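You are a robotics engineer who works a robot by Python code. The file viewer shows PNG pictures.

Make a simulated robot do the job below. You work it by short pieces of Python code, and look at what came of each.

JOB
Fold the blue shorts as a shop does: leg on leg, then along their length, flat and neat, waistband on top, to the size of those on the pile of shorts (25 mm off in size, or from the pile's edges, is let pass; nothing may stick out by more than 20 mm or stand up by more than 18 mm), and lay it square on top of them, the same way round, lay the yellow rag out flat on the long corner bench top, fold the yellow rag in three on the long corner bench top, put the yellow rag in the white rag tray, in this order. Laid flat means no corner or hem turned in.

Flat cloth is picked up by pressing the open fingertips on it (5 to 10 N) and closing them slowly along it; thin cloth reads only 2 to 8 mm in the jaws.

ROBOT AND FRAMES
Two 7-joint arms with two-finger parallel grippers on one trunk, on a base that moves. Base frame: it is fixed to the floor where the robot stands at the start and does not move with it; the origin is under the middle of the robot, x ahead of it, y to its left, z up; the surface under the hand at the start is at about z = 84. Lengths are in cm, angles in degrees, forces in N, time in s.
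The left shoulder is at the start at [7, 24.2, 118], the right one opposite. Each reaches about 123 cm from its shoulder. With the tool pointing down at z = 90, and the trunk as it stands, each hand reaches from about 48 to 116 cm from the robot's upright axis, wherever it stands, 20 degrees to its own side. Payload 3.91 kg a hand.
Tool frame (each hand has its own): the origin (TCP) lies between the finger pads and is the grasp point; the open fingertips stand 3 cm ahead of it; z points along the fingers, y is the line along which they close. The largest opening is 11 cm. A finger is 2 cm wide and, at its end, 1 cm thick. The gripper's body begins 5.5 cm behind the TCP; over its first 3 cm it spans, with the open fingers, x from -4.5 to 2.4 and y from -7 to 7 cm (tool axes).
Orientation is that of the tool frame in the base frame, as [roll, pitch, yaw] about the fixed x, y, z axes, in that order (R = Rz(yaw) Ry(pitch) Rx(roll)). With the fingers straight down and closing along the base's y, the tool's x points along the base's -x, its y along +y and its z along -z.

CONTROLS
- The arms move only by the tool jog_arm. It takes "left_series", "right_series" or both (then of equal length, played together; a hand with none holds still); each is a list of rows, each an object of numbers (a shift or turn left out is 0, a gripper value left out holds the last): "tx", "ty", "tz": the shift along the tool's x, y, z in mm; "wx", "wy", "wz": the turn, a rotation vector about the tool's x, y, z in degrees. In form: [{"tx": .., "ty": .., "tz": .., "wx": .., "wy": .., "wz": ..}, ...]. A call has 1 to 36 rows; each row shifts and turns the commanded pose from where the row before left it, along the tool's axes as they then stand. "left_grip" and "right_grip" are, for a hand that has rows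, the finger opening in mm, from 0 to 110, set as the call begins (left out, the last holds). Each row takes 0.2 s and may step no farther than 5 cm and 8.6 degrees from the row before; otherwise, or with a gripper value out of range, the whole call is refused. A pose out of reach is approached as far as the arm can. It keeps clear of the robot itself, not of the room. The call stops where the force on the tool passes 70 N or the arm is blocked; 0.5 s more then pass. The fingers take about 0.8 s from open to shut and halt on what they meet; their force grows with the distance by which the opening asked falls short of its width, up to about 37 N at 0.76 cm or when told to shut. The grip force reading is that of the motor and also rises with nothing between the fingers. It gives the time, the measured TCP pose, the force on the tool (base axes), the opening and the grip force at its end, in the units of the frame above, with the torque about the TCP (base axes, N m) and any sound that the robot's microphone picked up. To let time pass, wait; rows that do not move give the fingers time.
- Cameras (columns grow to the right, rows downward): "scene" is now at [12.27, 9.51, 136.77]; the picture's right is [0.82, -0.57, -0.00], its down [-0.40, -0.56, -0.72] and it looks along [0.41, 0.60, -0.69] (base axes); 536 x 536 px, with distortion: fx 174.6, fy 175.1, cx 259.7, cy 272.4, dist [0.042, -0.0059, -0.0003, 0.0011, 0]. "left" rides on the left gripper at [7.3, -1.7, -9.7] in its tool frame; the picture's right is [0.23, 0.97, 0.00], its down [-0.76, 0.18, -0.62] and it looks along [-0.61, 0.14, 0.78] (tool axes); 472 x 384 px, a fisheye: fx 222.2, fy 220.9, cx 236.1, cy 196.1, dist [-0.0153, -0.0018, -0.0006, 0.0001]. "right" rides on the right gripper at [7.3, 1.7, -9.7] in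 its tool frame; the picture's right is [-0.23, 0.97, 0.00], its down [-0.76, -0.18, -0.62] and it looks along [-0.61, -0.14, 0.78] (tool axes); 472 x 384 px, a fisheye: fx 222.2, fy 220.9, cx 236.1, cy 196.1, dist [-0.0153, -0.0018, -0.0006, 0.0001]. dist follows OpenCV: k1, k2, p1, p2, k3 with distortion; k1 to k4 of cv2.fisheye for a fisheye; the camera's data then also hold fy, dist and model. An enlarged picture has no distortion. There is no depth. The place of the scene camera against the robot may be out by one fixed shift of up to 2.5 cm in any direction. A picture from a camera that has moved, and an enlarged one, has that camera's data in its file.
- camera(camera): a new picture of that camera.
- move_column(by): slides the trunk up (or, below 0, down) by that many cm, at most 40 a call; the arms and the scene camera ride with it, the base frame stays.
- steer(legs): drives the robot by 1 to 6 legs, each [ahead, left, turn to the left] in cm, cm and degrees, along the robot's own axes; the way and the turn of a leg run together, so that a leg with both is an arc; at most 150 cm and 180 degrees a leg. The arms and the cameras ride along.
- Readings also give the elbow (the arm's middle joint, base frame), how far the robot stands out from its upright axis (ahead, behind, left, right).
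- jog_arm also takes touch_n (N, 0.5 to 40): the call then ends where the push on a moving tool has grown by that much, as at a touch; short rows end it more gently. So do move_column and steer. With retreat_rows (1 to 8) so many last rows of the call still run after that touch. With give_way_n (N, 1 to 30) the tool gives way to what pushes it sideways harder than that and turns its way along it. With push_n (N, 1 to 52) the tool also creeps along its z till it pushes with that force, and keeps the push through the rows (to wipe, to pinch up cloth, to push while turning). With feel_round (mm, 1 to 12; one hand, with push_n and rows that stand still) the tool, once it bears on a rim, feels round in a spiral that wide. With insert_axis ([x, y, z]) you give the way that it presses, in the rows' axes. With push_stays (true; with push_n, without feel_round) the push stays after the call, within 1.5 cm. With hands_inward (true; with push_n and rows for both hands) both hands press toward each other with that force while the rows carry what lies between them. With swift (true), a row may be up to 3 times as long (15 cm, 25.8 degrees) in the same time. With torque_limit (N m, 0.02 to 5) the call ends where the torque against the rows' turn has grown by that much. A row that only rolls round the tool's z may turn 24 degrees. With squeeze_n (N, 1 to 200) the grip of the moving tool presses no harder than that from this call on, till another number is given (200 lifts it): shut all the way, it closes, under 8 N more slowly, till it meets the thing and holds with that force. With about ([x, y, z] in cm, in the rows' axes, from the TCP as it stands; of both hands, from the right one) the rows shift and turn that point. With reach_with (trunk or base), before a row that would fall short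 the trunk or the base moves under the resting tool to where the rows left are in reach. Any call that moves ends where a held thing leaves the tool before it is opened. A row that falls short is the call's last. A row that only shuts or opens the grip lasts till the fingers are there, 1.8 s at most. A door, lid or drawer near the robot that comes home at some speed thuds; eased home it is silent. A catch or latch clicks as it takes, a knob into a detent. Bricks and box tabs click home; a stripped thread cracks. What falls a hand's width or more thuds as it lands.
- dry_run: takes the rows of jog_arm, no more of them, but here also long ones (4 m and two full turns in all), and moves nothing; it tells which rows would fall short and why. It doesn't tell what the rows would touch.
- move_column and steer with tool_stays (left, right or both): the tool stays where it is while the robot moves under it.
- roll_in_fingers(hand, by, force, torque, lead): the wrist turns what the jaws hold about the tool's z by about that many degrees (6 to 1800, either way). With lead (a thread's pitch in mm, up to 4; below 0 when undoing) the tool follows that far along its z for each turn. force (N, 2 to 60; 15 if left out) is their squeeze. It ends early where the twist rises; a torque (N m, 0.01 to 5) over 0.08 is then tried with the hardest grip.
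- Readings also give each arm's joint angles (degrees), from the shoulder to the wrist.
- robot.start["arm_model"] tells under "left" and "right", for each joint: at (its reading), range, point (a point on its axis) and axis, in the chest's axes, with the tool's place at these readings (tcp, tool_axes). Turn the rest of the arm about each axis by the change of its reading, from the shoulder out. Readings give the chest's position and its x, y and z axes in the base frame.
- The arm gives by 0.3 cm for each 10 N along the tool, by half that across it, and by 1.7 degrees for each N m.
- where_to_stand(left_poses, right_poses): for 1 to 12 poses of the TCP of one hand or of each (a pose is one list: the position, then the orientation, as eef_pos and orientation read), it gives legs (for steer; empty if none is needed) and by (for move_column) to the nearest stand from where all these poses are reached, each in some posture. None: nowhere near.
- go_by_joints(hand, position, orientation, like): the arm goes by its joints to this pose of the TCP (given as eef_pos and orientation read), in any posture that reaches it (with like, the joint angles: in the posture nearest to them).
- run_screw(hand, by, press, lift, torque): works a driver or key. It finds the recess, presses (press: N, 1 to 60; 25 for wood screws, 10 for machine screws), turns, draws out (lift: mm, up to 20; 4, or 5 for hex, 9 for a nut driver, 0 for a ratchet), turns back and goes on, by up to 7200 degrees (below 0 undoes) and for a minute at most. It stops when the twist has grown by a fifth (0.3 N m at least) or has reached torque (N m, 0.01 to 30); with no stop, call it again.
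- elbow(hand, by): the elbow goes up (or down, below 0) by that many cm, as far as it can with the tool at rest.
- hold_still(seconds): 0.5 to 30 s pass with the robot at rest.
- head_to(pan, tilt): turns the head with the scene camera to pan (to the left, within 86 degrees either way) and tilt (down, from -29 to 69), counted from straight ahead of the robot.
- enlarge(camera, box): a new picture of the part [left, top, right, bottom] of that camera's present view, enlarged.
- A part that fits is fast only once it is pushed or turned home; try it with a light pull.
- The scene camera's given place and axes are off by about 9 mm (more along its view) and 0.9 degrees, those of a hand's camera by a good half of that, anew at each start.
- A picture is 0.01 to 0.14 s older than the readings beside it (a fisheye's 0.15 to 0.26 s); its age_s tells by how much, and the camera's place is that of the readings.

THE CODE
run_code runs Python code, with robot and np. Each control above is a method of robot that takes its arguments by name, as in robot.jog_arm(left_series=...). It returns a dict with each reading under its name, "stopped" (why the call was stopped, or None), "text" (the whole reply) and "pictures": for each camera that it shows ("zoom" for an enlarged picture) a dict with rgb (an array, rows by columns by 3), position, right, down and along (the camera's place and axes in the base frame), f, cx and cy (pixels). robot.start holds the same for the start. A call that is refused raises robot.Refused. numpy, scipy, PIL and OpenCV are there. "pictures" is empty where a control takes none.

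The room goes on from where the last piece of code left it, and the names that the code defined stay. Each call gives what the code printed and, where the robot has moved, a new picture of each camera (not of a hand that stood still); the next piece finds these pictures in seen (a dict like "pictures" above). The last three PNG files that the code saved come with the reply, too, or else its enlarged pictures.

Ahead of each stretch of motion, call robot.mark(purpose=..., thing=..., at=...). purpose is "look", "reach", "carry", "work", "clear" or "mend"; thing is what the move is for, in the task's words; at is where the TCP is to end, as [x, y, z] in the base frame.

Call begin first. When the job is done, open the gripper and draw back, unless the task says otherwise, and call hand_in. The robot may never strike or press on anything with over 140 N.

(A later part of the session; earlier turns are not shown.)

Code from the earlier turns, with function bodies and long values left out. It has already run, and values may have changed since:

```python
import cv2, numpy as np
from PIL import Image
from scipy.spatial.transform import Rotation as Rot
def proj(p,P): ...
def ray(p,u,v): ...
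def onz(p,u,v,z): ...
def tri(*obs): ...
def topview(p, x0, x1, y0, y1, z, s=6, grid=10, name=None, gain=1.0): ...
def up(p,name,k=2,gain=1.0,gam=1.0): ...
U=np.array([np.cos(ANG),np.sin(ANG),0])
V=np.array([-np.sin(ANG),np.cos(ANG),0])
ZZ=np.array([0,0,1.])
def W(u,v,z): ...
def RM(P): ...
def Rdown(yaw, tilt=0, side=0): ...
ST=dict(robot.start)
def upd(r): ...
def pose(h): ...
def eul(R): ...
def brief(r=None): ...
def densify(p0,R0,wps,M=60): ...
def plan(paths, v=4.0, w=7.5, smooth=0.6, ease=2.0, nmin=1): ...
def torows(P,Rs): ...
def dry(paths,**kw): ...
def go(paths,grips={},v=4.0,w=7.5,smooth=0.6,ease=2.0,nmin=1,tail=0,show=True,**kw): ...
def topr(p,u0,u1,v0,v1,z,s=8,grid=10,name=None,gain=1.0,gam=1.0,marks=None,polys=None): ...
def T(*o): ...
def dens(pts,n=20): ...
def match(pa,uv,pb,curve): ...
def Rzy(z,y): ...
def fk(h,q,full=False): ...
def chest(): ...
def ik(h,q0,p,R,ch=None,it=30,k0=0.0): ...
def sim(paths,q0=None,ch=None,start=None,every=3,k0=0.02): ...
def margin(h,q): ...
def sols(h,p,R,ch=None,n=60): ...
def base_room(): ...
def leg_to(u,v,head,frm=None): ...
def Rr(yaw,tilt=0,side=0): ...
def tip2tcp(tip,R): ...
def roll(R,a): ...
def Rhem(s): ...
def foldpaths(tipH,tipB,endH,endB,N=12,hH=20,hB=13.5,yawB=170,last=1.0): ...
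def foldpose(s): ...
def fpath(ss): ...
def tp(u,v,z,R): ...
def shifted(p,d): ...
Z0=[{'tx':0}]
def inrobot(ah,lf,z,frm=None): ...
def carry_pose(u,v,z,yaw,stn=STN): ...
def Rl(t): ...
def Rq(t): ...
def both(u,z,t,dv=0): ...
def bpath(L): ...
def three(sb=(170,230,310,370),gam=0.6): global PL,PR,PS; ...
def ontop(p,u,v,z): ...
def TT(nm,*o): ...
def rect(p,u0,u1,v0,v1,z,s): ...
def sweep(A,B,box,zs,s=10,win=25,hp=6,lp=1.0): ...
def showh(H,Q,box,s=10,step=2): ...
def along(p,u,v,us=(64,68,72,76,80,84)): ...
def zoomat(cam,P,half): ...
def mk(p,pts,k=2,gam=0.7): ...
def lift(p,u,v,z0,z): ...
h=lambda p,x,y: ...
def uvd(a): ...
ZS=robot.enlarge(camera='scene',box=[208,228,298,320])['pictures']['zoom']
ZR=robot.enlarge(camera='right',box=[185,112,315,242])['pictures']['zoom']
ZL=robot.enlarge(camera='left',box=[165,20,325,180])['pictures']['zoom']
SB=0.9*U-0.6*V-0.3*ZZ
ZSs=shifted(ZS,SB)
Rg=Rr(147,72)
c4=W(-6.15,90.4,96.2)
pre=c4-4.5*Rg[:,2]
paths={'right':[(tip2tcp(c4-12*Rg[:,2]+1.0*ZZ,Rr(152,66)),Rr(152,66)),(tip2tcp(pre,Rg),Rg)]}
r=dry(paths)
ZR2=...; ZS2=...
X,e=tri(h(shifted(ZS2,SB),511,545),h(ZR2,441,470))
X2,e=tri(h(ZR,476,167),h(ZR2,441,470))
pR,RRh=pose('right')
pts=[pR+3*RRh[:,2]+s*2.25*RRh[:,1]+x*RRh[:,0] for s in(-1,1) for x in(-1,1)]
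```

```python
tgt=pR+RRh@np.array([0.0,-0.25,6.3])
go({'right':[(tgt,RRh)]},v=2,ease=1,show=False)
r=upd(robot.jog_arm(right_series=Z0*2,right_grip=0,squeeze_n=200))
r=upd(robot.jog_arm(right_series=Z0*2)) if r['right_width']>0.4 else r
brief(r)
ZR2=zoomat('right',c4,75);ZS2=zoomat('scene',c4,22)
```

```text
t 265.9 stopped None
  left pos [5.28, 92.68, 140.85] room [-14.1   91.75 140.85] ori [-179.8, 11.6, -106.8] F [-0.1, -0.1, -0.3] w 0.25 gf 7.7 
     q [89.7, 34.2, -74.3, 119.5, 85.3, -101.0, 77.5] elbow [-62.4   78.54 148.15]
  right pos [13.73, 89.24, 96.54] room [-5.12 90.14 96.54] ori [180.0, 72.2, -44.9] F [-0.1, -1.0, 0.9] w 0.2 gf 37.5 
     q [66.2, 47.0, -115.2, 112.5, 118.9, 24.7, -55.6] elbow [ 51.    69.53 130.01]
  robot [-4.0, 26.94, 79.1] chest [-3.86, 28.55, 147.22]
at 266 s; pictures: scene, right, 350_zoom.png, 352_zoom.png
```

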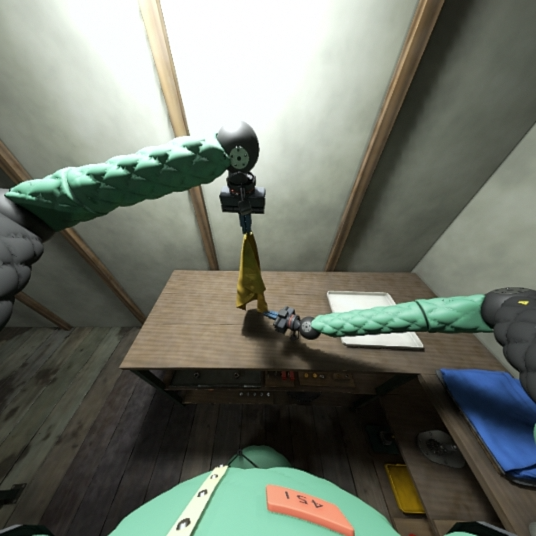

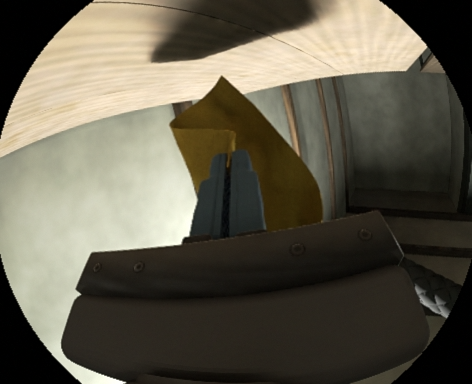

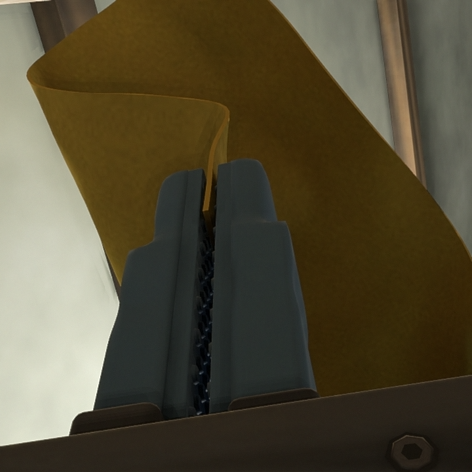

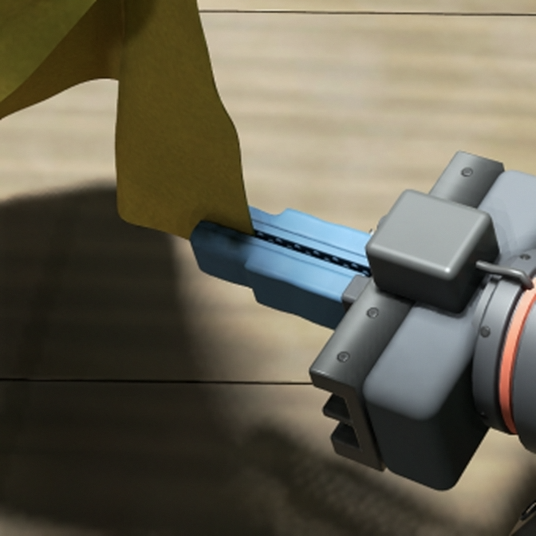

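```python
tipof=lambda hh:pose(hh)[0]+3*pose(hh)[1][:,2]
tl,tr=RM(tipof('left')),RM(tipof('right'));print(tl,tr,np.linalg.norm(tl-tr))
from scipy.spatial.transform import Slerp
def slerp(Ra,Rb,t): return Slerp([0,1],Rot.from_matrix([Ra,Rb]))(t).as_matrix()
RLe,RRe=Rr(0,0,20),Rr(180,0,-20)
uc=-8.0
a0=np.degrees(np.arctan2(tl[2]-tr[2],tr[0]-tl[0]));c0=(tl+tr)/2
paths={'left':[],'right':[]}
RL0,RR0=pose('left')[1],pose('right')[1]
for t,zc,vc in [(0.2,120,93.5),(0.4,122,97),(0.6,122.5,102),(0.8,121,109),(1.0,117,116)]:
    a=np.radians(a0*(1-t));d=20.0 if t<1 else 20.3
    u_=c0[0]+(uc-c0[0])*t
    paths['left'].append(tp(u_-d*np.cos(a),vc,zc+d*np.sin(a),slerp(RL0,RLe,t)))
    paths['right'].append(tp(u_+d*np.cos(a),vc,zc-d*np.sin(a),slerp(RR0,RRe,t)))
full={'left':paths['left']+[tp(uc-20.3,78,86,RLe)],'right':paths['right']+[tp(uc+20.3,78,86,RRe)]}
sim(full);dry(full);
```

```text
[-14.04  92.35 137.91] [-7.52 91.7  95.62] 42.79329909577126
left 0.0 err 0.0 [ 91.  35. -76. 119.  86. -99.  77.] elbow [-62.  79. 149.] wrist [-14.  88. 159.]
left 1.0 err 0.0 [100.  40. -87. 119.  89. -92.  56.] elbow [-67.  75. 155.] wrist [-19.  89. 160.]
left 2.0 err 0.0 [103.  44. -93. 117.  87. -87.  34.] elbow [-69.  73. 157.] wrist [-23.  91. 158.]
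left 3.0 err 0.0 [101.  45. -96. 113.  82. -83.  12.] elbow [-70.  72. 155.] wrist [-26.  96. 154.]
left 4.0 err 0.0 [ 95.  43. -97. 105.  76. -78. -10.] elbow [-69.  74. 151.] wrist [-27. 102. 147.]
left 5.0 err 0.0 [ 88.  39. -97.  94.  71. -70. -32.] elbow [-66.  76. 145.] wrist [-28. 108. 138.]
left 6.0 err 0.0 [  55.   51. -105.  124.   25.  -69.    0.] elbow [-74.  62. 126.] wrist [-28.  70. 107.]
right 0.0 err 0.0 [  65.   47. -114.  111.  119.   24.  -56.] elbow [ 51.  70. 129.] wrist [ 10.  80. 102.]
right 1.0 err 0.0 [  89.   48. -132.  118.  146.   20.  -76.] elbow [ 52.  73. 144.] wrist [ 14.  83. 113.]
right 1.75 err 1.3 [ 106.   43. -145.  119.  158.   16.  -82.] elbow [ 49.  75. 155.] wrist [ 16.  87. 120.]
right 1.875 err 3.1 [ 108.   42. -145.  119.  162.   15.  -85.] elbow [ 49.  75. 157.] wrist [ 15.  88. 122.]
right 2.0 err 6.4 [ 111.   41. -145.  119.  162.   15.  -85.] elbow [ 48.  75. 159.] wrist [ 14.  89. 125.]
right 2.125 err 9.4 [ 114.   39. -145.  119.  162.   14.  -84.] elbow [ 47.  75. 161.] wrist [ 13.  90. 127.]
right 2.25 err 12.3 [ 116.   38. -145.  119.  162.   13.  -84.] elbow [ 46.  75. 164.] wrist [ 12.  90. 130.]
right 2.375 err 15.1 [ 119.   36. -145.  119.  162.   12.  -83.] elbow [ 44.  75. 166.] wrist [ 11.  91. 132.]
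right 2.5 err 17.8 [ 121.   35. -145.  119.  162.   12.  -82.] elbow [ 43.  75. 168.] wrist [  9.  91. 135.]
right 2.625 err 20.3 [ 123.   33. -145.  119.  162.   11.  -82.] elbow [ 42.  75. 170.] wrist [  8.  91. 137.]
right 2.75 err 22.6 [ 125.   32. -145.  120.  162.   10.  -81.] elbow [ 41.  74. 172.] wrist [  7.  92. 139.]
right 2.875 err 24.8 [ 127.   31. -145.  120.  162.    9.  -80.] elbow [ 40.  74. 173.] wrist [  6.  92. 141.]
right 3.0 err 26.8 [ 129.   29. -145.  120.  162.    8.  -79.] elbow [ 39.  74. 175.] wrist [  5.  91. 143.]
right 3.125 err 28.4 [ 131.   27. -145.  119.  162.    6.  -79.] elbow [ 37.  73. 177.] wrist [  4.  92. 144.]
right 3.25 err 29.8 [ 132.   26. -145.  119.  162.    5.  -78.] elbow [ 36.  73. 178.] wrist [  3.  92. 145.]
right 3.375 err 31.2 [ 133.   24. -145.  118.  162.    4.  -77.] elbow [ 35.  73. 179.] wrist [  2.  92. 146.]
right 3.5 err 32.4 [ 134.   23. -145.  118.  162.    2.  -76.] elbow [ 33.  73. 180.] wrist [  1.  92. 147.]
right 3.625 err 33.8 [ 135.   21. -145.  117.  157.    1.  -71.] elbow [ 32.  72. 181.] wrist [ -0.  92. 148.]
right 3.75 err 34.7 [ 136.   20. -145.  117.  147.   -0.  -61.] elbow [ 31.  72. 182.] wrist [ -1.  93. 149.]
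right 4.0 err 0.0 [ 116.   40. -140.  106.   85.  -33.  -17.] elbow [ 47.  74. 163.] wrist [ 15. 101. 135.]
right 5.0 err 0.0 [ 105.   40. -122.   96.   81.  -56.  -29.] elbow [ 46.  77. 157.] wrist [ 12. 108. 138.]
right 6.0 err 0.0 [  65.   54. -117.  125.   25.  -65.    6.] elbow [ 56.  65. 131.] wrist [ 12.  70. 107.]
27 rows: right hand would fall short: row 6, 7, 8, 9, 10, 11, 12, 13, 14 (row 6: joint 3, 5 at its end (1 is at the shoulder); short by 1.9 cm and 4.0 degrees; another posture of the arm reaches the last pose; with reach_with the robot looks for a place from which the rows are in reach)
at 266 s; pictures: scene
```

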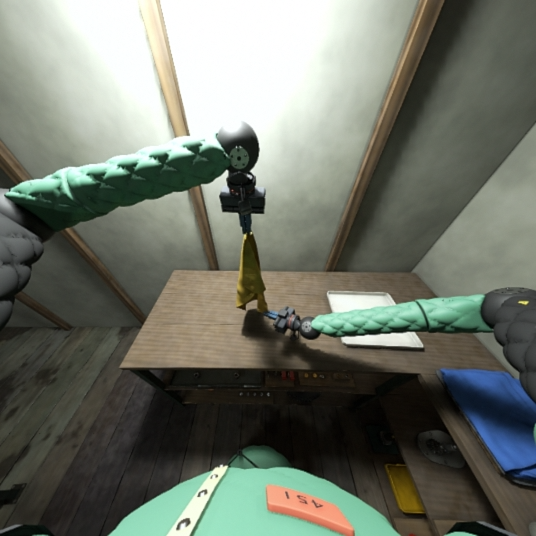

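```python
def mkpaths(Rrs):
    paths={'left':[],'right':[]}
    for (t,zc,vc),Rq_ in zip([(0.2,120,93.5),(0.4,122,97),(0.6,122.5,102),(0.8,121,109),(1.0,117,116)],Rrs):
        a=np.radians(a0*(1-t));d=20.0 if t<1 else 20.3
        u_=c0[0]+(uc-c0[0])*t
        paths['left'].append(tp(u_-d*np.cos(a),vc,zc+d*np.sin(a),slerp(RL0,RLe,t)))
        paths['right'].append(tp(u_+d*np.cos(a),vc,zc-d*np.sin(a),Rq_))
    return paths
paths=mkpaths([Rr(144,52),Rr(148,34),Rr(158,18,-5),Rr(170,6,-12),RRe])
full={'left':paths['left']+[tp(uc-20.3,78,86,RLe)],'right':paths['right']+[tp(uc+20.3,78,86,RRe)]}
sim({'right':full['right']});dry(full);
```

```text
right 0.0 err 0.0 [  65.   47. -114.  111.  119.   24.  -56.] elbow [ 51.  70. 129.] wrist [ 10.  80. 102.]
right 1.0 err 0.0 [  99.   40. -143.  120.  157.   24.  -67.] elbow [ 47.  77. 151.] wrist [ 12.  83. 115.]
right 1.25 err 2.8 [ 105.   38. -145.  119.  162.   21.  -68.] elbow [ 46.  78. 155.] wrist [ 12.  86. 119.]
right 1.375 err 6.6 [ 108.   36. -145.  119.  162.   19.  -67.] elbow [ 44.  78. 158.] wrist [ 10.  87. 122.]
right 1.5 err 10.1 [ 111.   34. -145.  119.  162.   17.  -65.] elbow [ 43.  78. 161.] wrist [  9.  88. 125.]
right 1.625 err 13.4 [ 114.   33. -145.  120.  162.   15.  -63.] elbow [ 42.  78. 163.] wrist [  8.  89. 128.]
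right 1.75 err 16.4 [ 117.   31. -145.  120.  162.   13.  -61.] elbow [ 40.  78. 166.] wrist [  7.  89. 131.]
right 1.875 err 19.0 [ 120.   30. -145.  120.  162.   11.  -59.] elbow [ 39.  78. 168.] wrist [  5.  90. 133.]
right 2.0 err 21.3 [ 122.   28. -145.  120.  162.    8.  -57.] elbow [ 38.  77. 170.] wrist [  4.  90. 135.]
right 2.125 err 23.1 [ 124.   27. -145.  120.  162.    6.  -57.] elbow [ 36.  77. 172.] wrist [  3.  90. 137.]
right 2.25 err 24.8 [ 126.   25. -145.  120.  162.    4.  -56.] elbow [ 35.  76. 174.] wrist [  2.  91. 139.]
right 2.375 err 26.4 [ 128.   24. -145.  119.  159.    2.  -53.] elbow [ 34.  76. 175.] wrist [  1.  91. 140.]
right 2.5 err 27.6 [ 129.   22. -145.  119.  149.   -0.  -43.] elbow [ 33.  76. 177.] wrist [  0.  91. 142.]
right 3.0 err 0.0 [ 111.   42. -134.  110.   91.  -39.   -4.] elbow [ 49.  74. 159.] wrist [ 13.  98. 133.]
right 4.0 err 0.0 [ 104.   43. -120.  102.   86.  -58.  -20.] elbow [ 49.  75. 155.] wrist [ 12. 104. 137.]
right 5.0 err 0.0 [  98.   43. -112.   96.   76.  -62.  -31.] elbow [ 48.  76. 152.] wrist [ 12. 108. 138.]
right 6.0 err 0.0 [  61.   55. -112.  125.   24.  -66.    4.] elbow [ 56.  64. 129.] wrist [ 12.  70. 107.]
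28 rows: right hand would fall short: row 5, 6, 7, 8, 9, 10, 11, 12, 14, 24, 25, 26, 27 (row 5: joint 3, 5 at its end (1 is at the shoulder); short by 1.2 cm and 4.0 degrees; another posture of the arm reaches the last pose; with reach_with the robot looks for a place from which the rows are in reach)
at 266 s; pictures: scene
```

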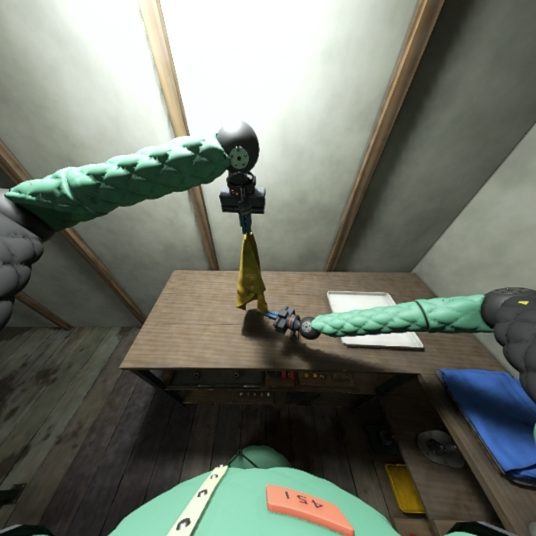

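```python
def fkw(hh,q):
    c,C=chest();P,R=fk(hh,q)[:2];return C@P+c,C@R
def ikpos(hh,q,tip):
    q=np.array(q,float)
    for i in range(30):
        P,R=fkw(hh,q);e=tip-(P+3*R[:,2])
        if np.linalg.norm(e)<0.01: break
        J=np.zeros((3,4))
        for j in range(4):
            d=q.copy();d[j]+=0.1;P2,R2=fkw(hh,d);J[:,j]=(P2+3*R2[:,2]-P-3*R[:,2])/0.1
        q[:4]+=np.linalg.pinv(J)@e
    return q
def hts(R):
    # heading, tilt, side in the room frame
    M=Rot.from_euler('z',12,degrees=True).as_matrix()@R@np.diag([-1.,1,-1])
    a=Rot.from_matrix(M).as_euler('ZXY',degrees=True);return np.array([a[0],-a[2],a[1]]).round(0)
qa=np.array(ST['right_joint angles'],float)
qb,e=ik('right',[88,43,-97,93,88,-82,-38],*tp(uc+20.3,116,117,RRe),k0=0.02);print(qb.round(0),e)
ts=np.linspace(0,1,11)[1:]
zc=np.interp(ts,[0,.2,.4,.6,.8,1],[c0[2],120,122,122.5,121,117]);vc=np.interp(ts,[0,.2,.4,.6,.8,1],[c0[1],93.5,97,102,109,116])
paths={'left':[],'right':[]}
for t,z_,v_ in zip(ts,zc,vc):
    a=np.radians(a0*(1-t));d=np.interp(t,[0,.2,.9,1],[21.3,20,20,20.3]);u_=c0[0]+(uc-c0[0])*t
    tipR=W(u_+d*np.cos(a),v_,z_-d*np.sin(a))
    q=ikpos('right',qa+(qb-qa)*t,tipR);Rq_=fkw('right',q)[1]
    if t==1: Rq_=RRe
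    print(round(t,1),q.round(0),hts(Rq_),RM(tipR).round(0))
    paths['left'].append(tp(u_-d*np.cos(a),v_,z_+d*np.sin(a),slerp(RL0,RLe,t)))
    paths['right'].append((tip2tcp(tipR,Rq_),Rq_))
full={'left':paths['left']+[tp(uc-20.3,78,86,RLe)],'right':paths['right']+[tp(uc+20.3,78,86,RRe)]}
sim({'right':full['right']});dry(full);
```

```text
[ 87.  45. -96.  96.  70. -71. -34.] 0.00026759992267561856
0.1 [  69.   51. -114.  113.  114.   15.  -53.] [152.  70.  -3.] [-5. 93. 99.]
0.2 [  72.   54. -112.  114.  109.    6.  -51.] [158.  66.  -6.] [ -2.  94. 102.]
0.3 [  75.   57. -110.  114.  104.   -4.  -49.] [162.  61. -10.] [  1.  95. 104.]
0.4 [  78.   59. -108.  114.   99.  -13.  -47.] [167.  55. -13.] [  4.  97. 107.]
0.5 [  81.   59. -105.  112.   95.  -23.  -45.] [171.  47. -16.] [  6. 100. 109.]
0.6 [  83.   59. -103.  111.   90.  -33.  -42.] [175.  39. -18.] [  8. 102. 112.]
0.7 [  85.   56. -101.  108.   85.  -42.  -40.] [178.  29. -20.] [  9. 106. 113.]
0.8 [ 87.  53. -99. 105.  80. -52. -38.] [180.  20. -21.] [ 11. 109. 115.]
0.9 [ 87.  49. -97. 101.  75. -61. -36.] [-179.   10.  -20.] [ 12. 113. 116.]
1.0 [ 87.  45. -96.  96.  70. -71. -34.] [180.  -0. -20.] [ 12. 116. 117.]
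right 0.0 err 0.0 [  65.   47. -114.  111.  119.   24.  -56.] elbow [ 51.  70. 129.] wrist [ 10.  80. 102.]
right 1.0 err 0.0 [  66.   51. -109.  113.  117.   13.  -58.] elbow [ 54.  67. 131.] wrist [ 14.  83. 106.]
right 2.0 err 0.0 [  69.   55. -109.  114.  116.    4.  -59.] elbow [ 56.  66. 134.] wrist [ 17.  85. 111.]
right 3.0 err 0.0 [  77.   56. -112.  114.  112.   -3.  -56.] elbow [ 57.  66. 138.] wrist [ 19.  88. 115.]
right 4.0 err 0.0 [  81.   58. -112.  114.  102.  -11.  -49.] elbow [ 58.  66. 141.] wrist [ 20.  90. 119.]
right 5.0 err 0.0 [  82.   59. -107.  112.   95.  -22.  -45.] elbow [ 59.  65. 141.] wrist [ 21.  93. 124.]
right 6.0 err 0.0 [  83.   59. -102.  111.   89.  -33.  -42.] elbow [ 59.  65. 142.] wrist [ 21.  96. 128.]
right 7.0 err 0.0 [ 84.  56. -99. 108.  84. -43. -40.] elbow [ 57.  67. 143.] wrist [ 20.  99. 132.]
right 8.0 err 0.0 [ 85.  53. -97. 105.  79. -53. -38.] elbow [ 55.  70. 143.] wrist [ 18. 102. 135.]
right 9.0 err 0.0 [ 86.  49. -96. 101.  75. -62. -36.] elbow [ 53.  72. 144.] wrist [ 15. 105. 137.]
right 10.0 err 0.0 [ 87.  45. -96.  96.  70. -71. -34.] elbow [ 49.  75. 144.] wrist [ 12. 108. 138.]
right 11.0 err 0.0 [  54.   56. -103.  125.   24.  -68.   -1.] elbow [ 57.  61. 127.] wrist [ 12.  70. 107.]
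27 rows: every row is in reach
at 266 s; pictures: scene
```

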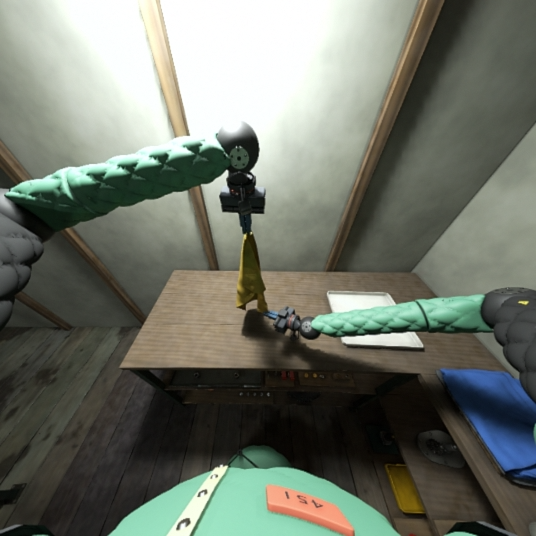

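```python
robot.mark(purpose='work',thing='yellow rag: spread it between both hands',at=paths['right'][-1][0].round(1).tolist())
r=go(paths,v=3.2,w=6,tail=3)
print(r['text'][:300])
ZS=zoomat('scene',W(uc,116,104),75);up(ZS,'a.png',gam=0.8)
```

```text
t 270.9 stopped None
  left pos [-3.57, 118.22, 120.16] room [-28.07 114.89 120.16] ori [159.8, -0.1, 167.8] F [0.3, 0.2, -0.4] w 0.25 gf 7.8 
     q [81.4, 39.9, -87.0, 96.0, 65.8, -76.5, -33.0] elbow [-67.03  75.36 141.04]
  right pos [36.08, 109.84, 120.2] room [ 12.45 114.94 120.2 ] ori [-160.1, -0.2, -12.1] F [1.0, -0.3, 0.5] w 0.2 gf 36.5 
     q [107.8, 40.3, -124.5, 97.7, 81.5, -54.9, -28.0] elbow [ 46.21  75.75 158.53]
  robot [-4.0, 26.94, 79.1] chest [-3.82, 28.94, 147.28]
t: 270.9
left_eef_pos: [-3.57, 118.22, 120.16]
left_orientation: [159.8, -0.1, 167.8]
left_ft_force: [0.3, 0.2, -0.4]
left_mean force: [-0.16, -0.13, 0.0]
left_ft_torque: [-0.01, -0.02, -0.01]
left_width: 0.25
left_finger_force: 7.8
left_joint angles: [81.4, 39.9, -87.0, 96.0, 65.8, -76.5, -33.0]
le
at 272 s; pictures: scene, right, left, a.png
```

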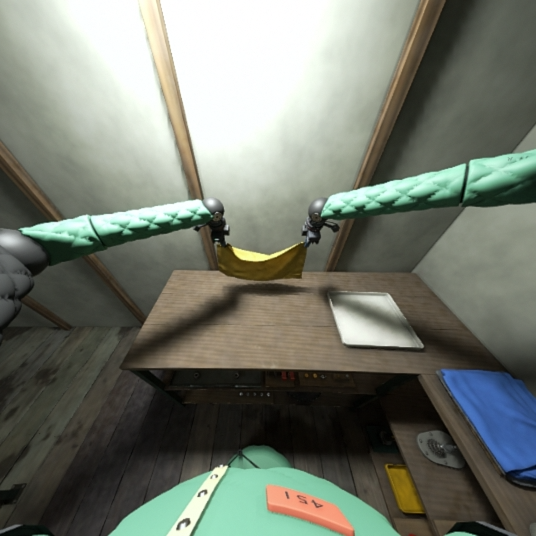

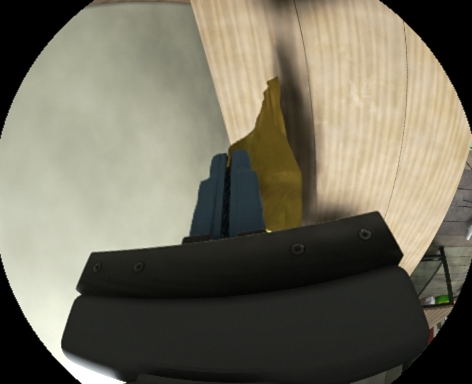

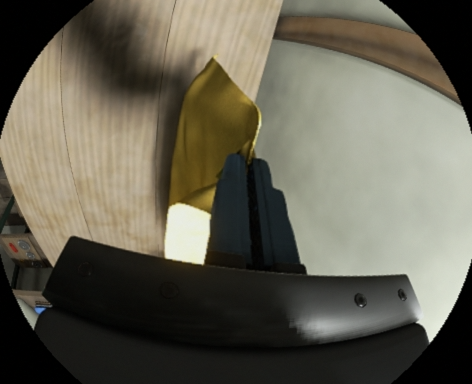

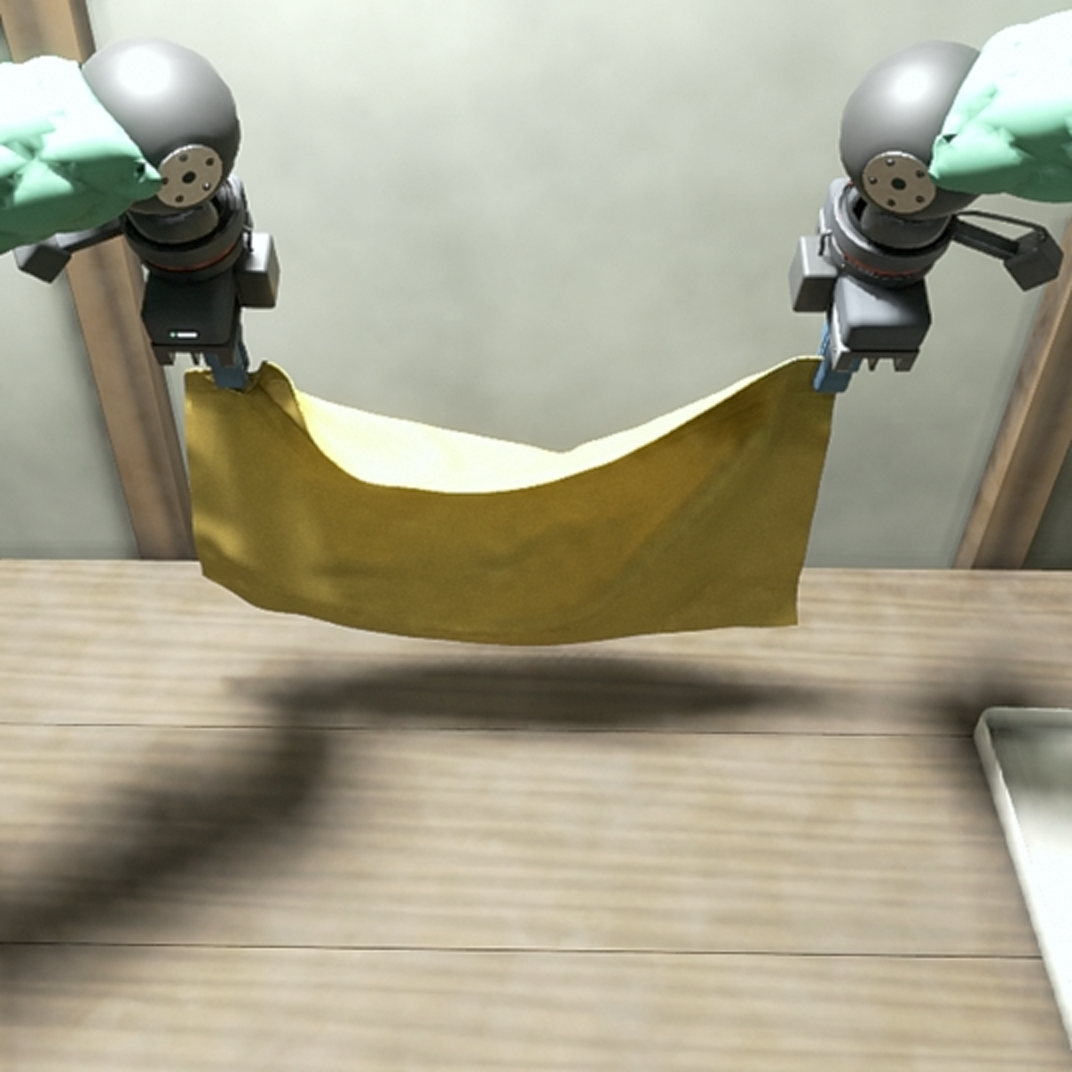

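```python
ZSs=shifted(ZS,SB)
print(T(h(ZSs,797,625),(seen['right'],277,77)))
print(T(h(ZSs,203,573),(seen['left'],213,56)))
print(RM(ZS['position']))
ZL=robot.enlarge(camera='left',box=[130,40,330,240])['pictures']['zoom'];up(ZL,'a.png',gam=0.8)
ZS3=zoomat('scene',tipof('left'),22);up(ZS3,'b.png',gam=0.6)
```

```text
(array([ 14.13, 117.04,  93.07]), [0.36, 0.36])
(array([-33.88, 118.48,  96.73]), [0.34, 0.34])
[ -9.99  43.84 166.26]
at 274 s; pictures: a.png, b.png
```

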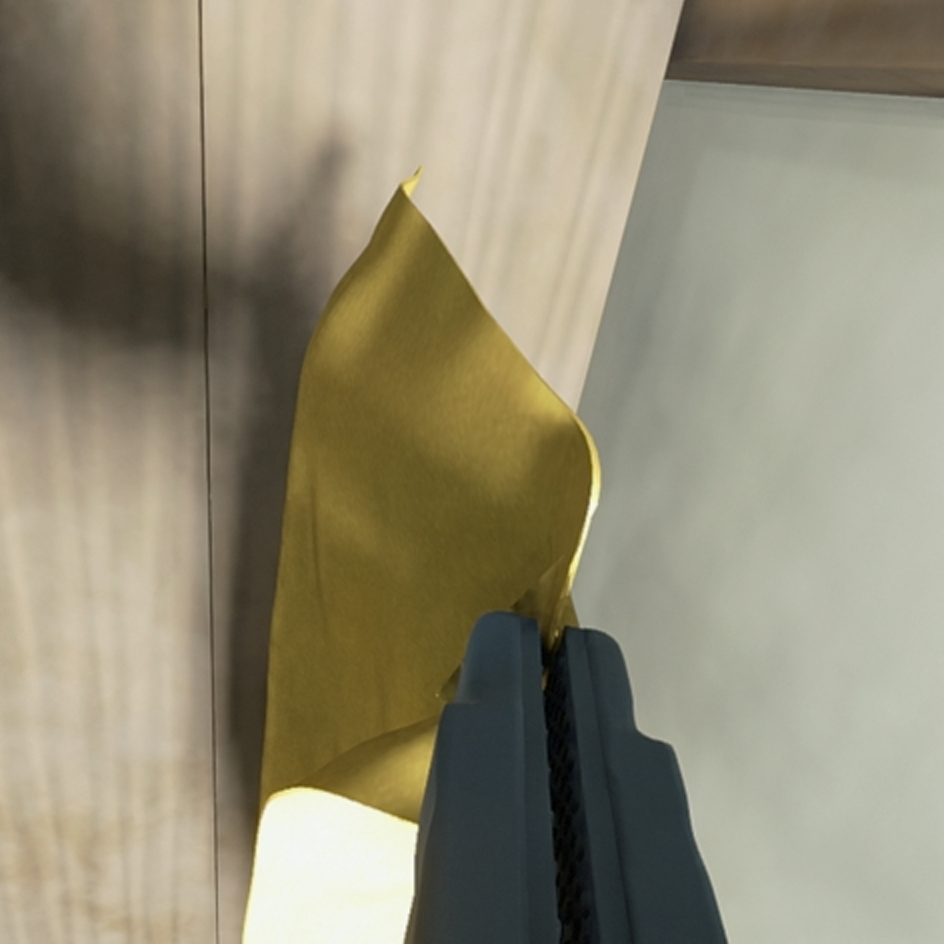

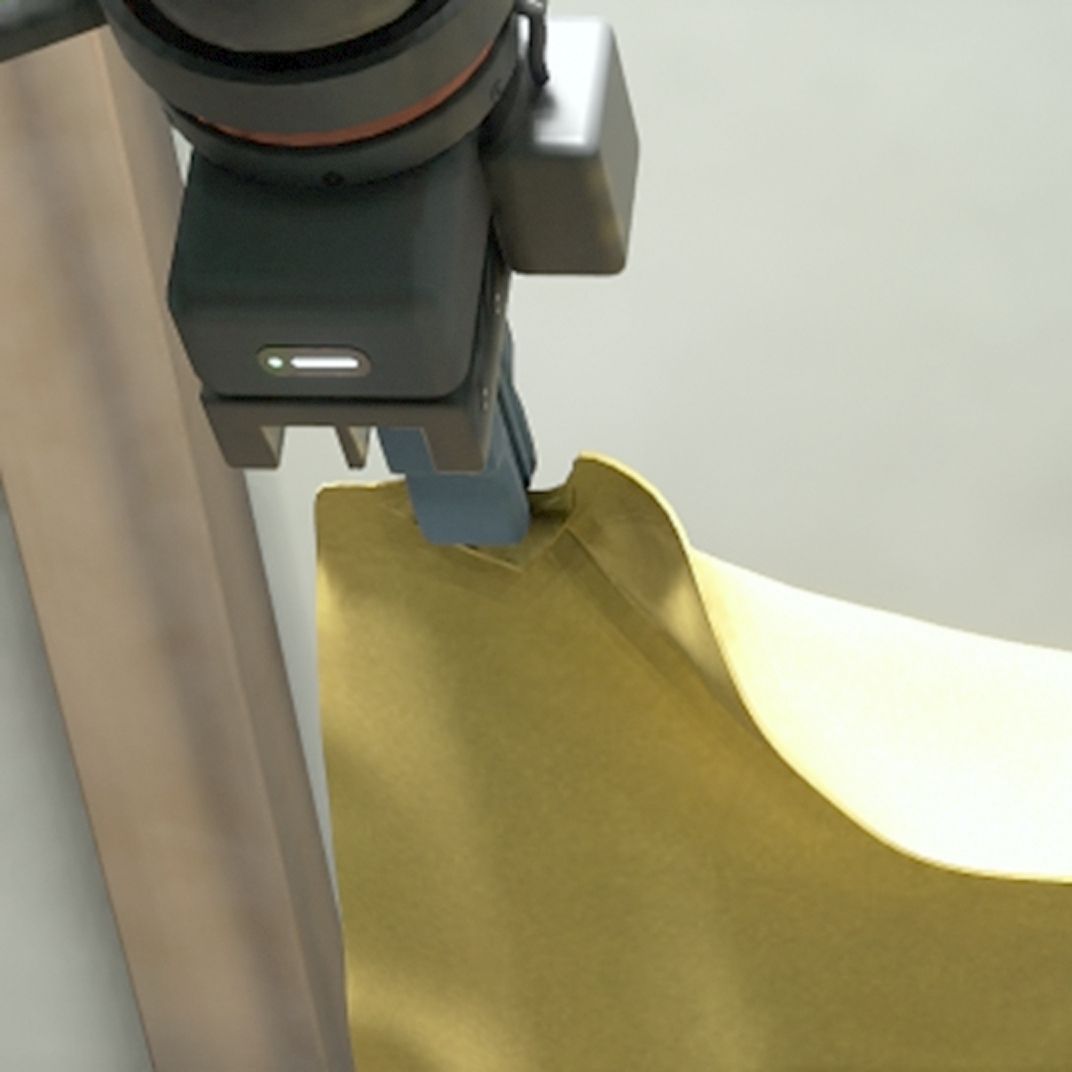

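```python
hw=21.55
wp=[(118,111.5,0,20,20),(106,104,-8,20,27),(92,96,-18,18,34),(83.5,90.5,-28,14,38),(79.5,86.2,-35,10,40)]
paths={'left':[tp(uc-hw,v_+(0.0 if i<2 else 0.4*(i-1)),z_-(0.35*i if i>1 else 0),Rr(hd_,0,sl)) for i,(v_,z_,hd_,sl,sr) in enumerate(wp)],
       'right':[tp(uc+hw,v_,z_,Rr(180,0,-sr)) for v_,z_,hd_,sl,sr in wp]}
r=dry(paths,v=2.6)
if 'every row' in r['text']:
    robot.mark(purpose='work',thing='yellow rag: lay it out flat on the long bench',at=paths['right'][-1][0].round(1).tolist())
    r=go(paths,v=2.6,w=6,tail=2)
    ZS=zoomat('scene',W(uc,90,85),85);up(ZS,'a.png',gam=1.0)
```

```text
23 rows: every row is in reach
t 279.5 stopped None
  left pos [-12.48, 84.84, 87.63] room [-29.85  80.39  87.63] ori [169.9, -0.1, 133.3] F [-0.3, 0.4, -0.1] w 0.25 gf 8.4 
     q [60.2, 51.7, -104.8, 118.2, 45.0, -60.1, -45.6] elbow [-74.8   62.68 127.8 ]
  right pos [29.43, 73.05, 88.26] room [13.6  77.57 88.26] ori [-139.8, 0.3, -11.9] F [0.5, 0.1, -1.1] w 0.2 gf 37.1 
     q [63.9, 54.4, -123.3, 126.5, -4.7, -69.5, 21.2] elbow [ 56.01  63.54 129.62]
  robot [-4.0, 26.94, 79.1] chest [-3.93, 28.19, 146.45]
at 280 s; pictures: scene, right, left, a.png
```

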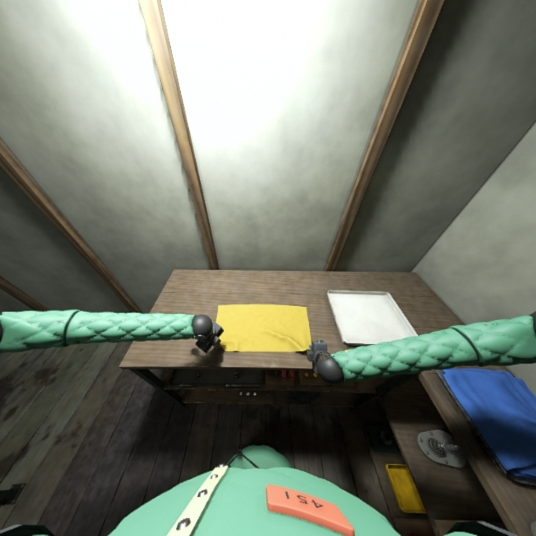

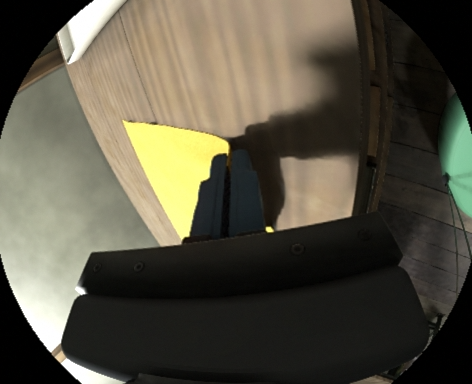

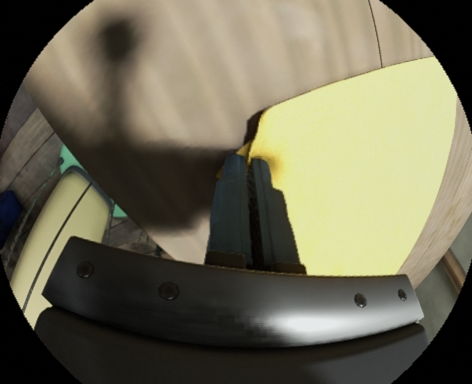

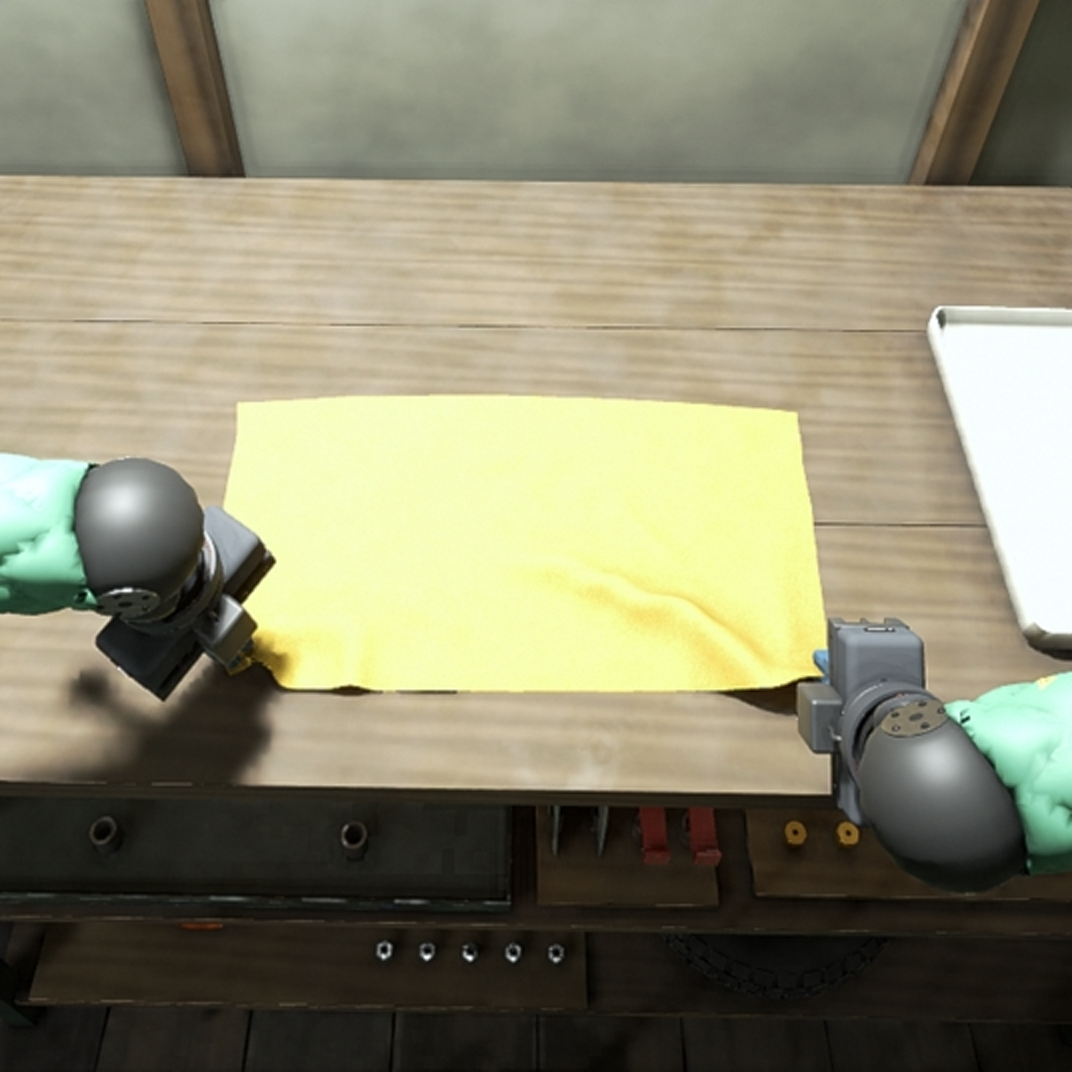

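```python
pL,RLh=pose('left');pR,RRh=pose('right')
robot.mark(purpose='clear',thing='yellow rag',at=(pR-6*RRh[:,2]+5*ZZ).round(1).tolist())
upd(robot.jog_arm(left_series=Z0*2,right_series=Z0*2,left_grip=34,right_grip=20))
paths={'left':[(pL+2.0*ZZ+W(-1.2,-1.2,0),RLh),(pL+9*ZZ+W(-4,-1,0),Rr(-10,0,8))],
       'right':[(pR-3*RRh[:,2]-0.6*V,RRh),(pR+9*ZZ+W(3,-2,0),Rr(160,0,-22))]}
go(paths,v=2.5,tail=2)
FS=zoomat('scene',W(uc,90,85),75);up(FS,'a.png',gam=1.6)
topr(shifted(FS,SB),-40,24,70,112,84.2,s=16,grid=2,gam=1.6,name='top.png');
```

```text
t 282.7 stopped None
  left pos [-16.47, 84.78, 96.71] room [-33.74  79.5   96.71] ori [171.8, 0.3, 158.0] F [-0.1, -0.3, -0.3] w 3.37 gf 0.0 
     q [62.8, 58.5, -99.1, 126.8, 50.2, -70.0, -24.5] elbow [-78.84  59.22 131.74]
  right pos [31.88, 70.53, 97.0] room [16.52 75.62 97.  ] ori [-157.7, -0.2, -32.2] F [-0.3, 0.0, 0.0] w 1.98 gf 0.0 
     q [71.0, 60.3, -116.5, 134.8, 28.2, -76.2, 22.5] elbow [ 58.95  61.61 135.51]
  robot [-4.0, 26.94, 79.1] chest [-3.94, 28.17, 146.48]
at 283 s; pictures: scene, right, left, a.png, top.png
```

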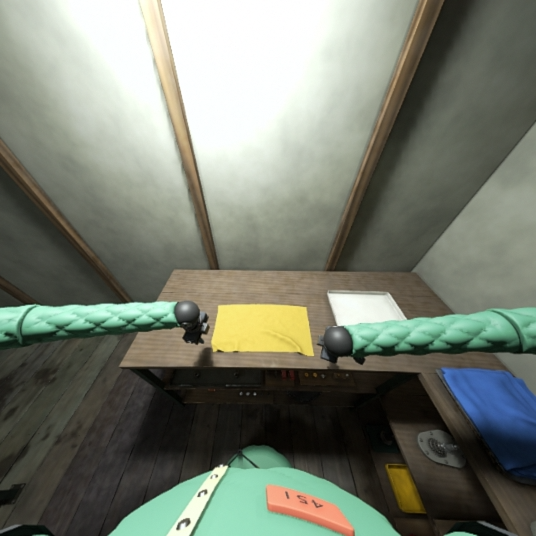

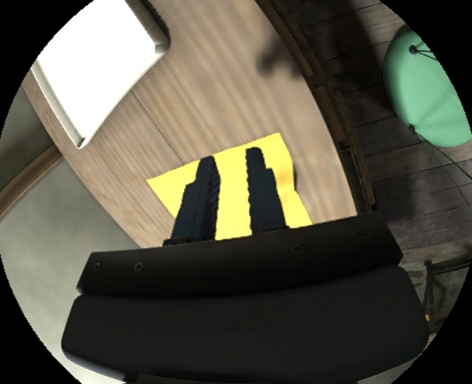

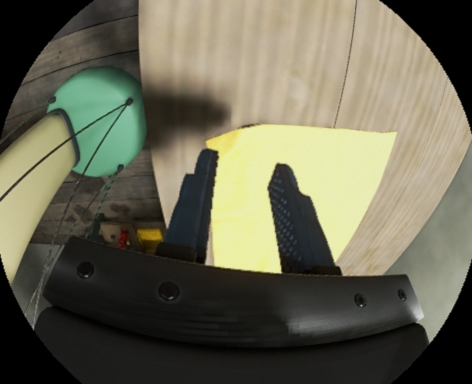

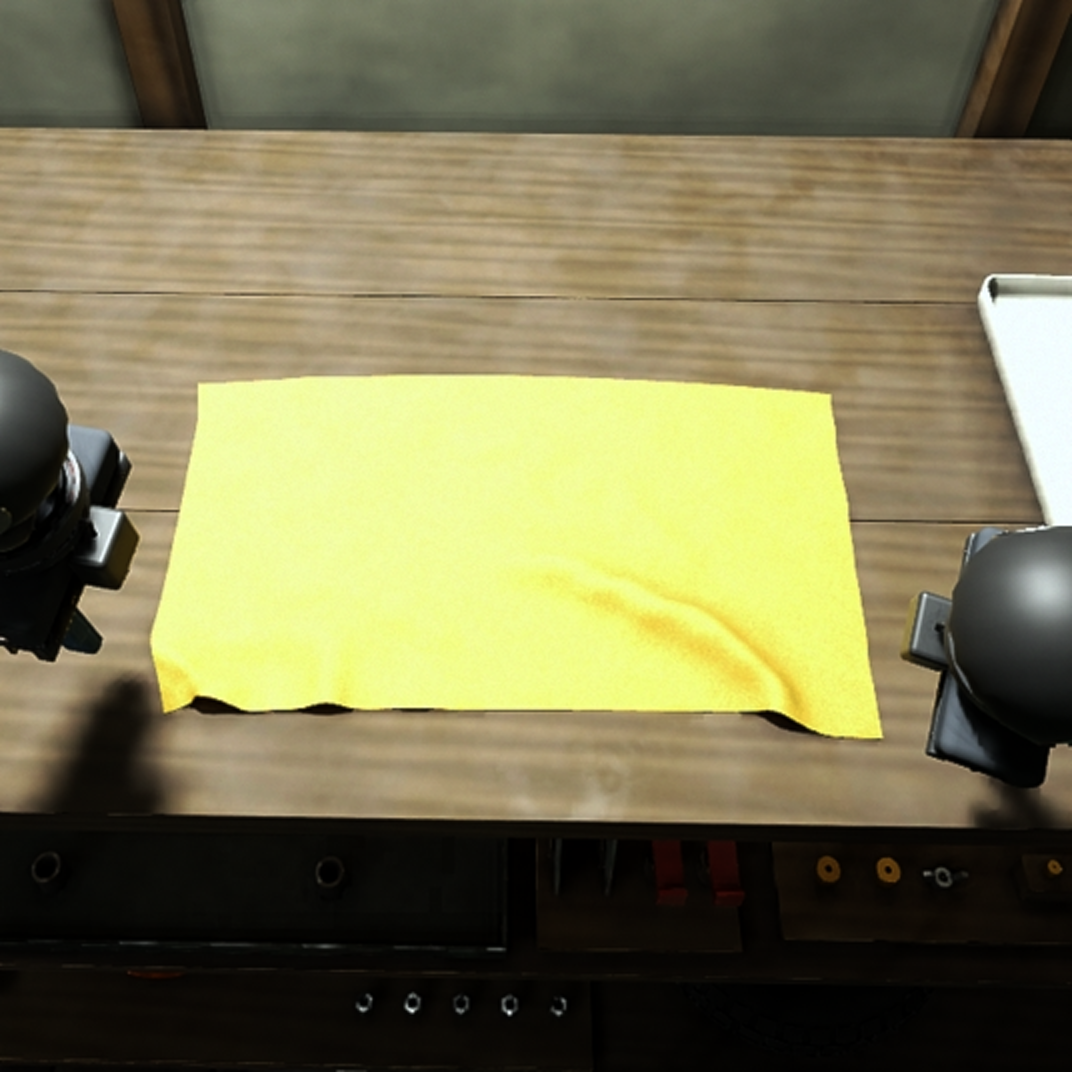

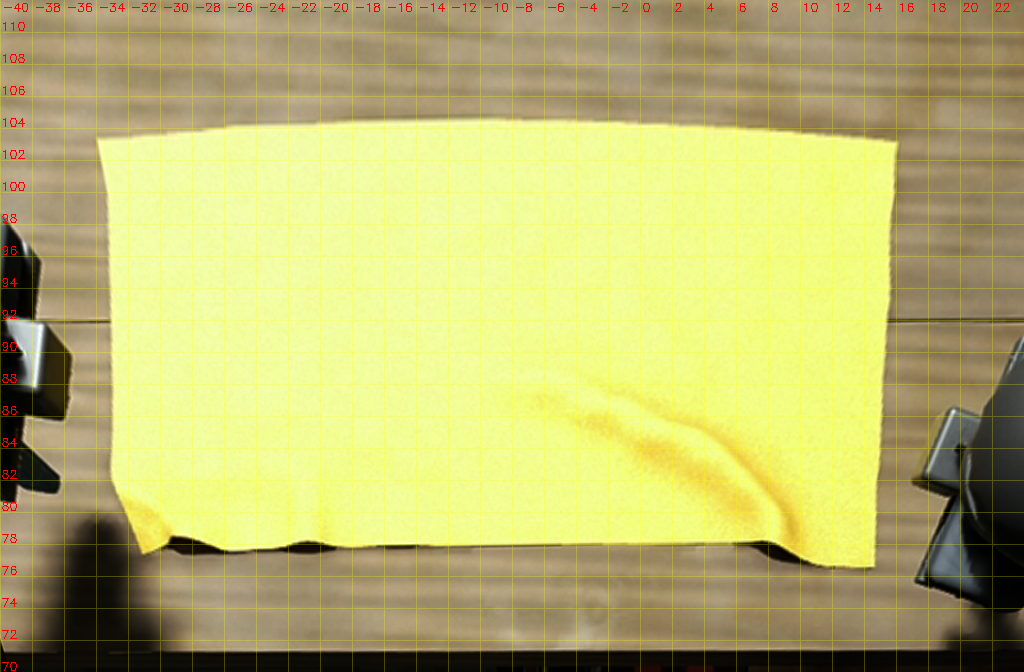

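```python
ZL=zoomat('left',W(-30,80,84.5),55);ZR=zoomat('right',W(11,79,84.5),55);ZS=zoomat('scene',W(-29,80,84.5),16)
up(ZL,'a.png',gam=2);up(ZS,'b.png',gam=2)
a=topr(ZL,-36,-22,73,87,84.2,s=40,grid=1,gam=2);b=topr(ZR,4,18,73,87,84.2,s=40,grid=1,gam=2)
Image.fromarray(np.hstack([a,b])).save('ab.png')
```

```text
at 283 s; pictures: a.png, b.png, ab.png
```

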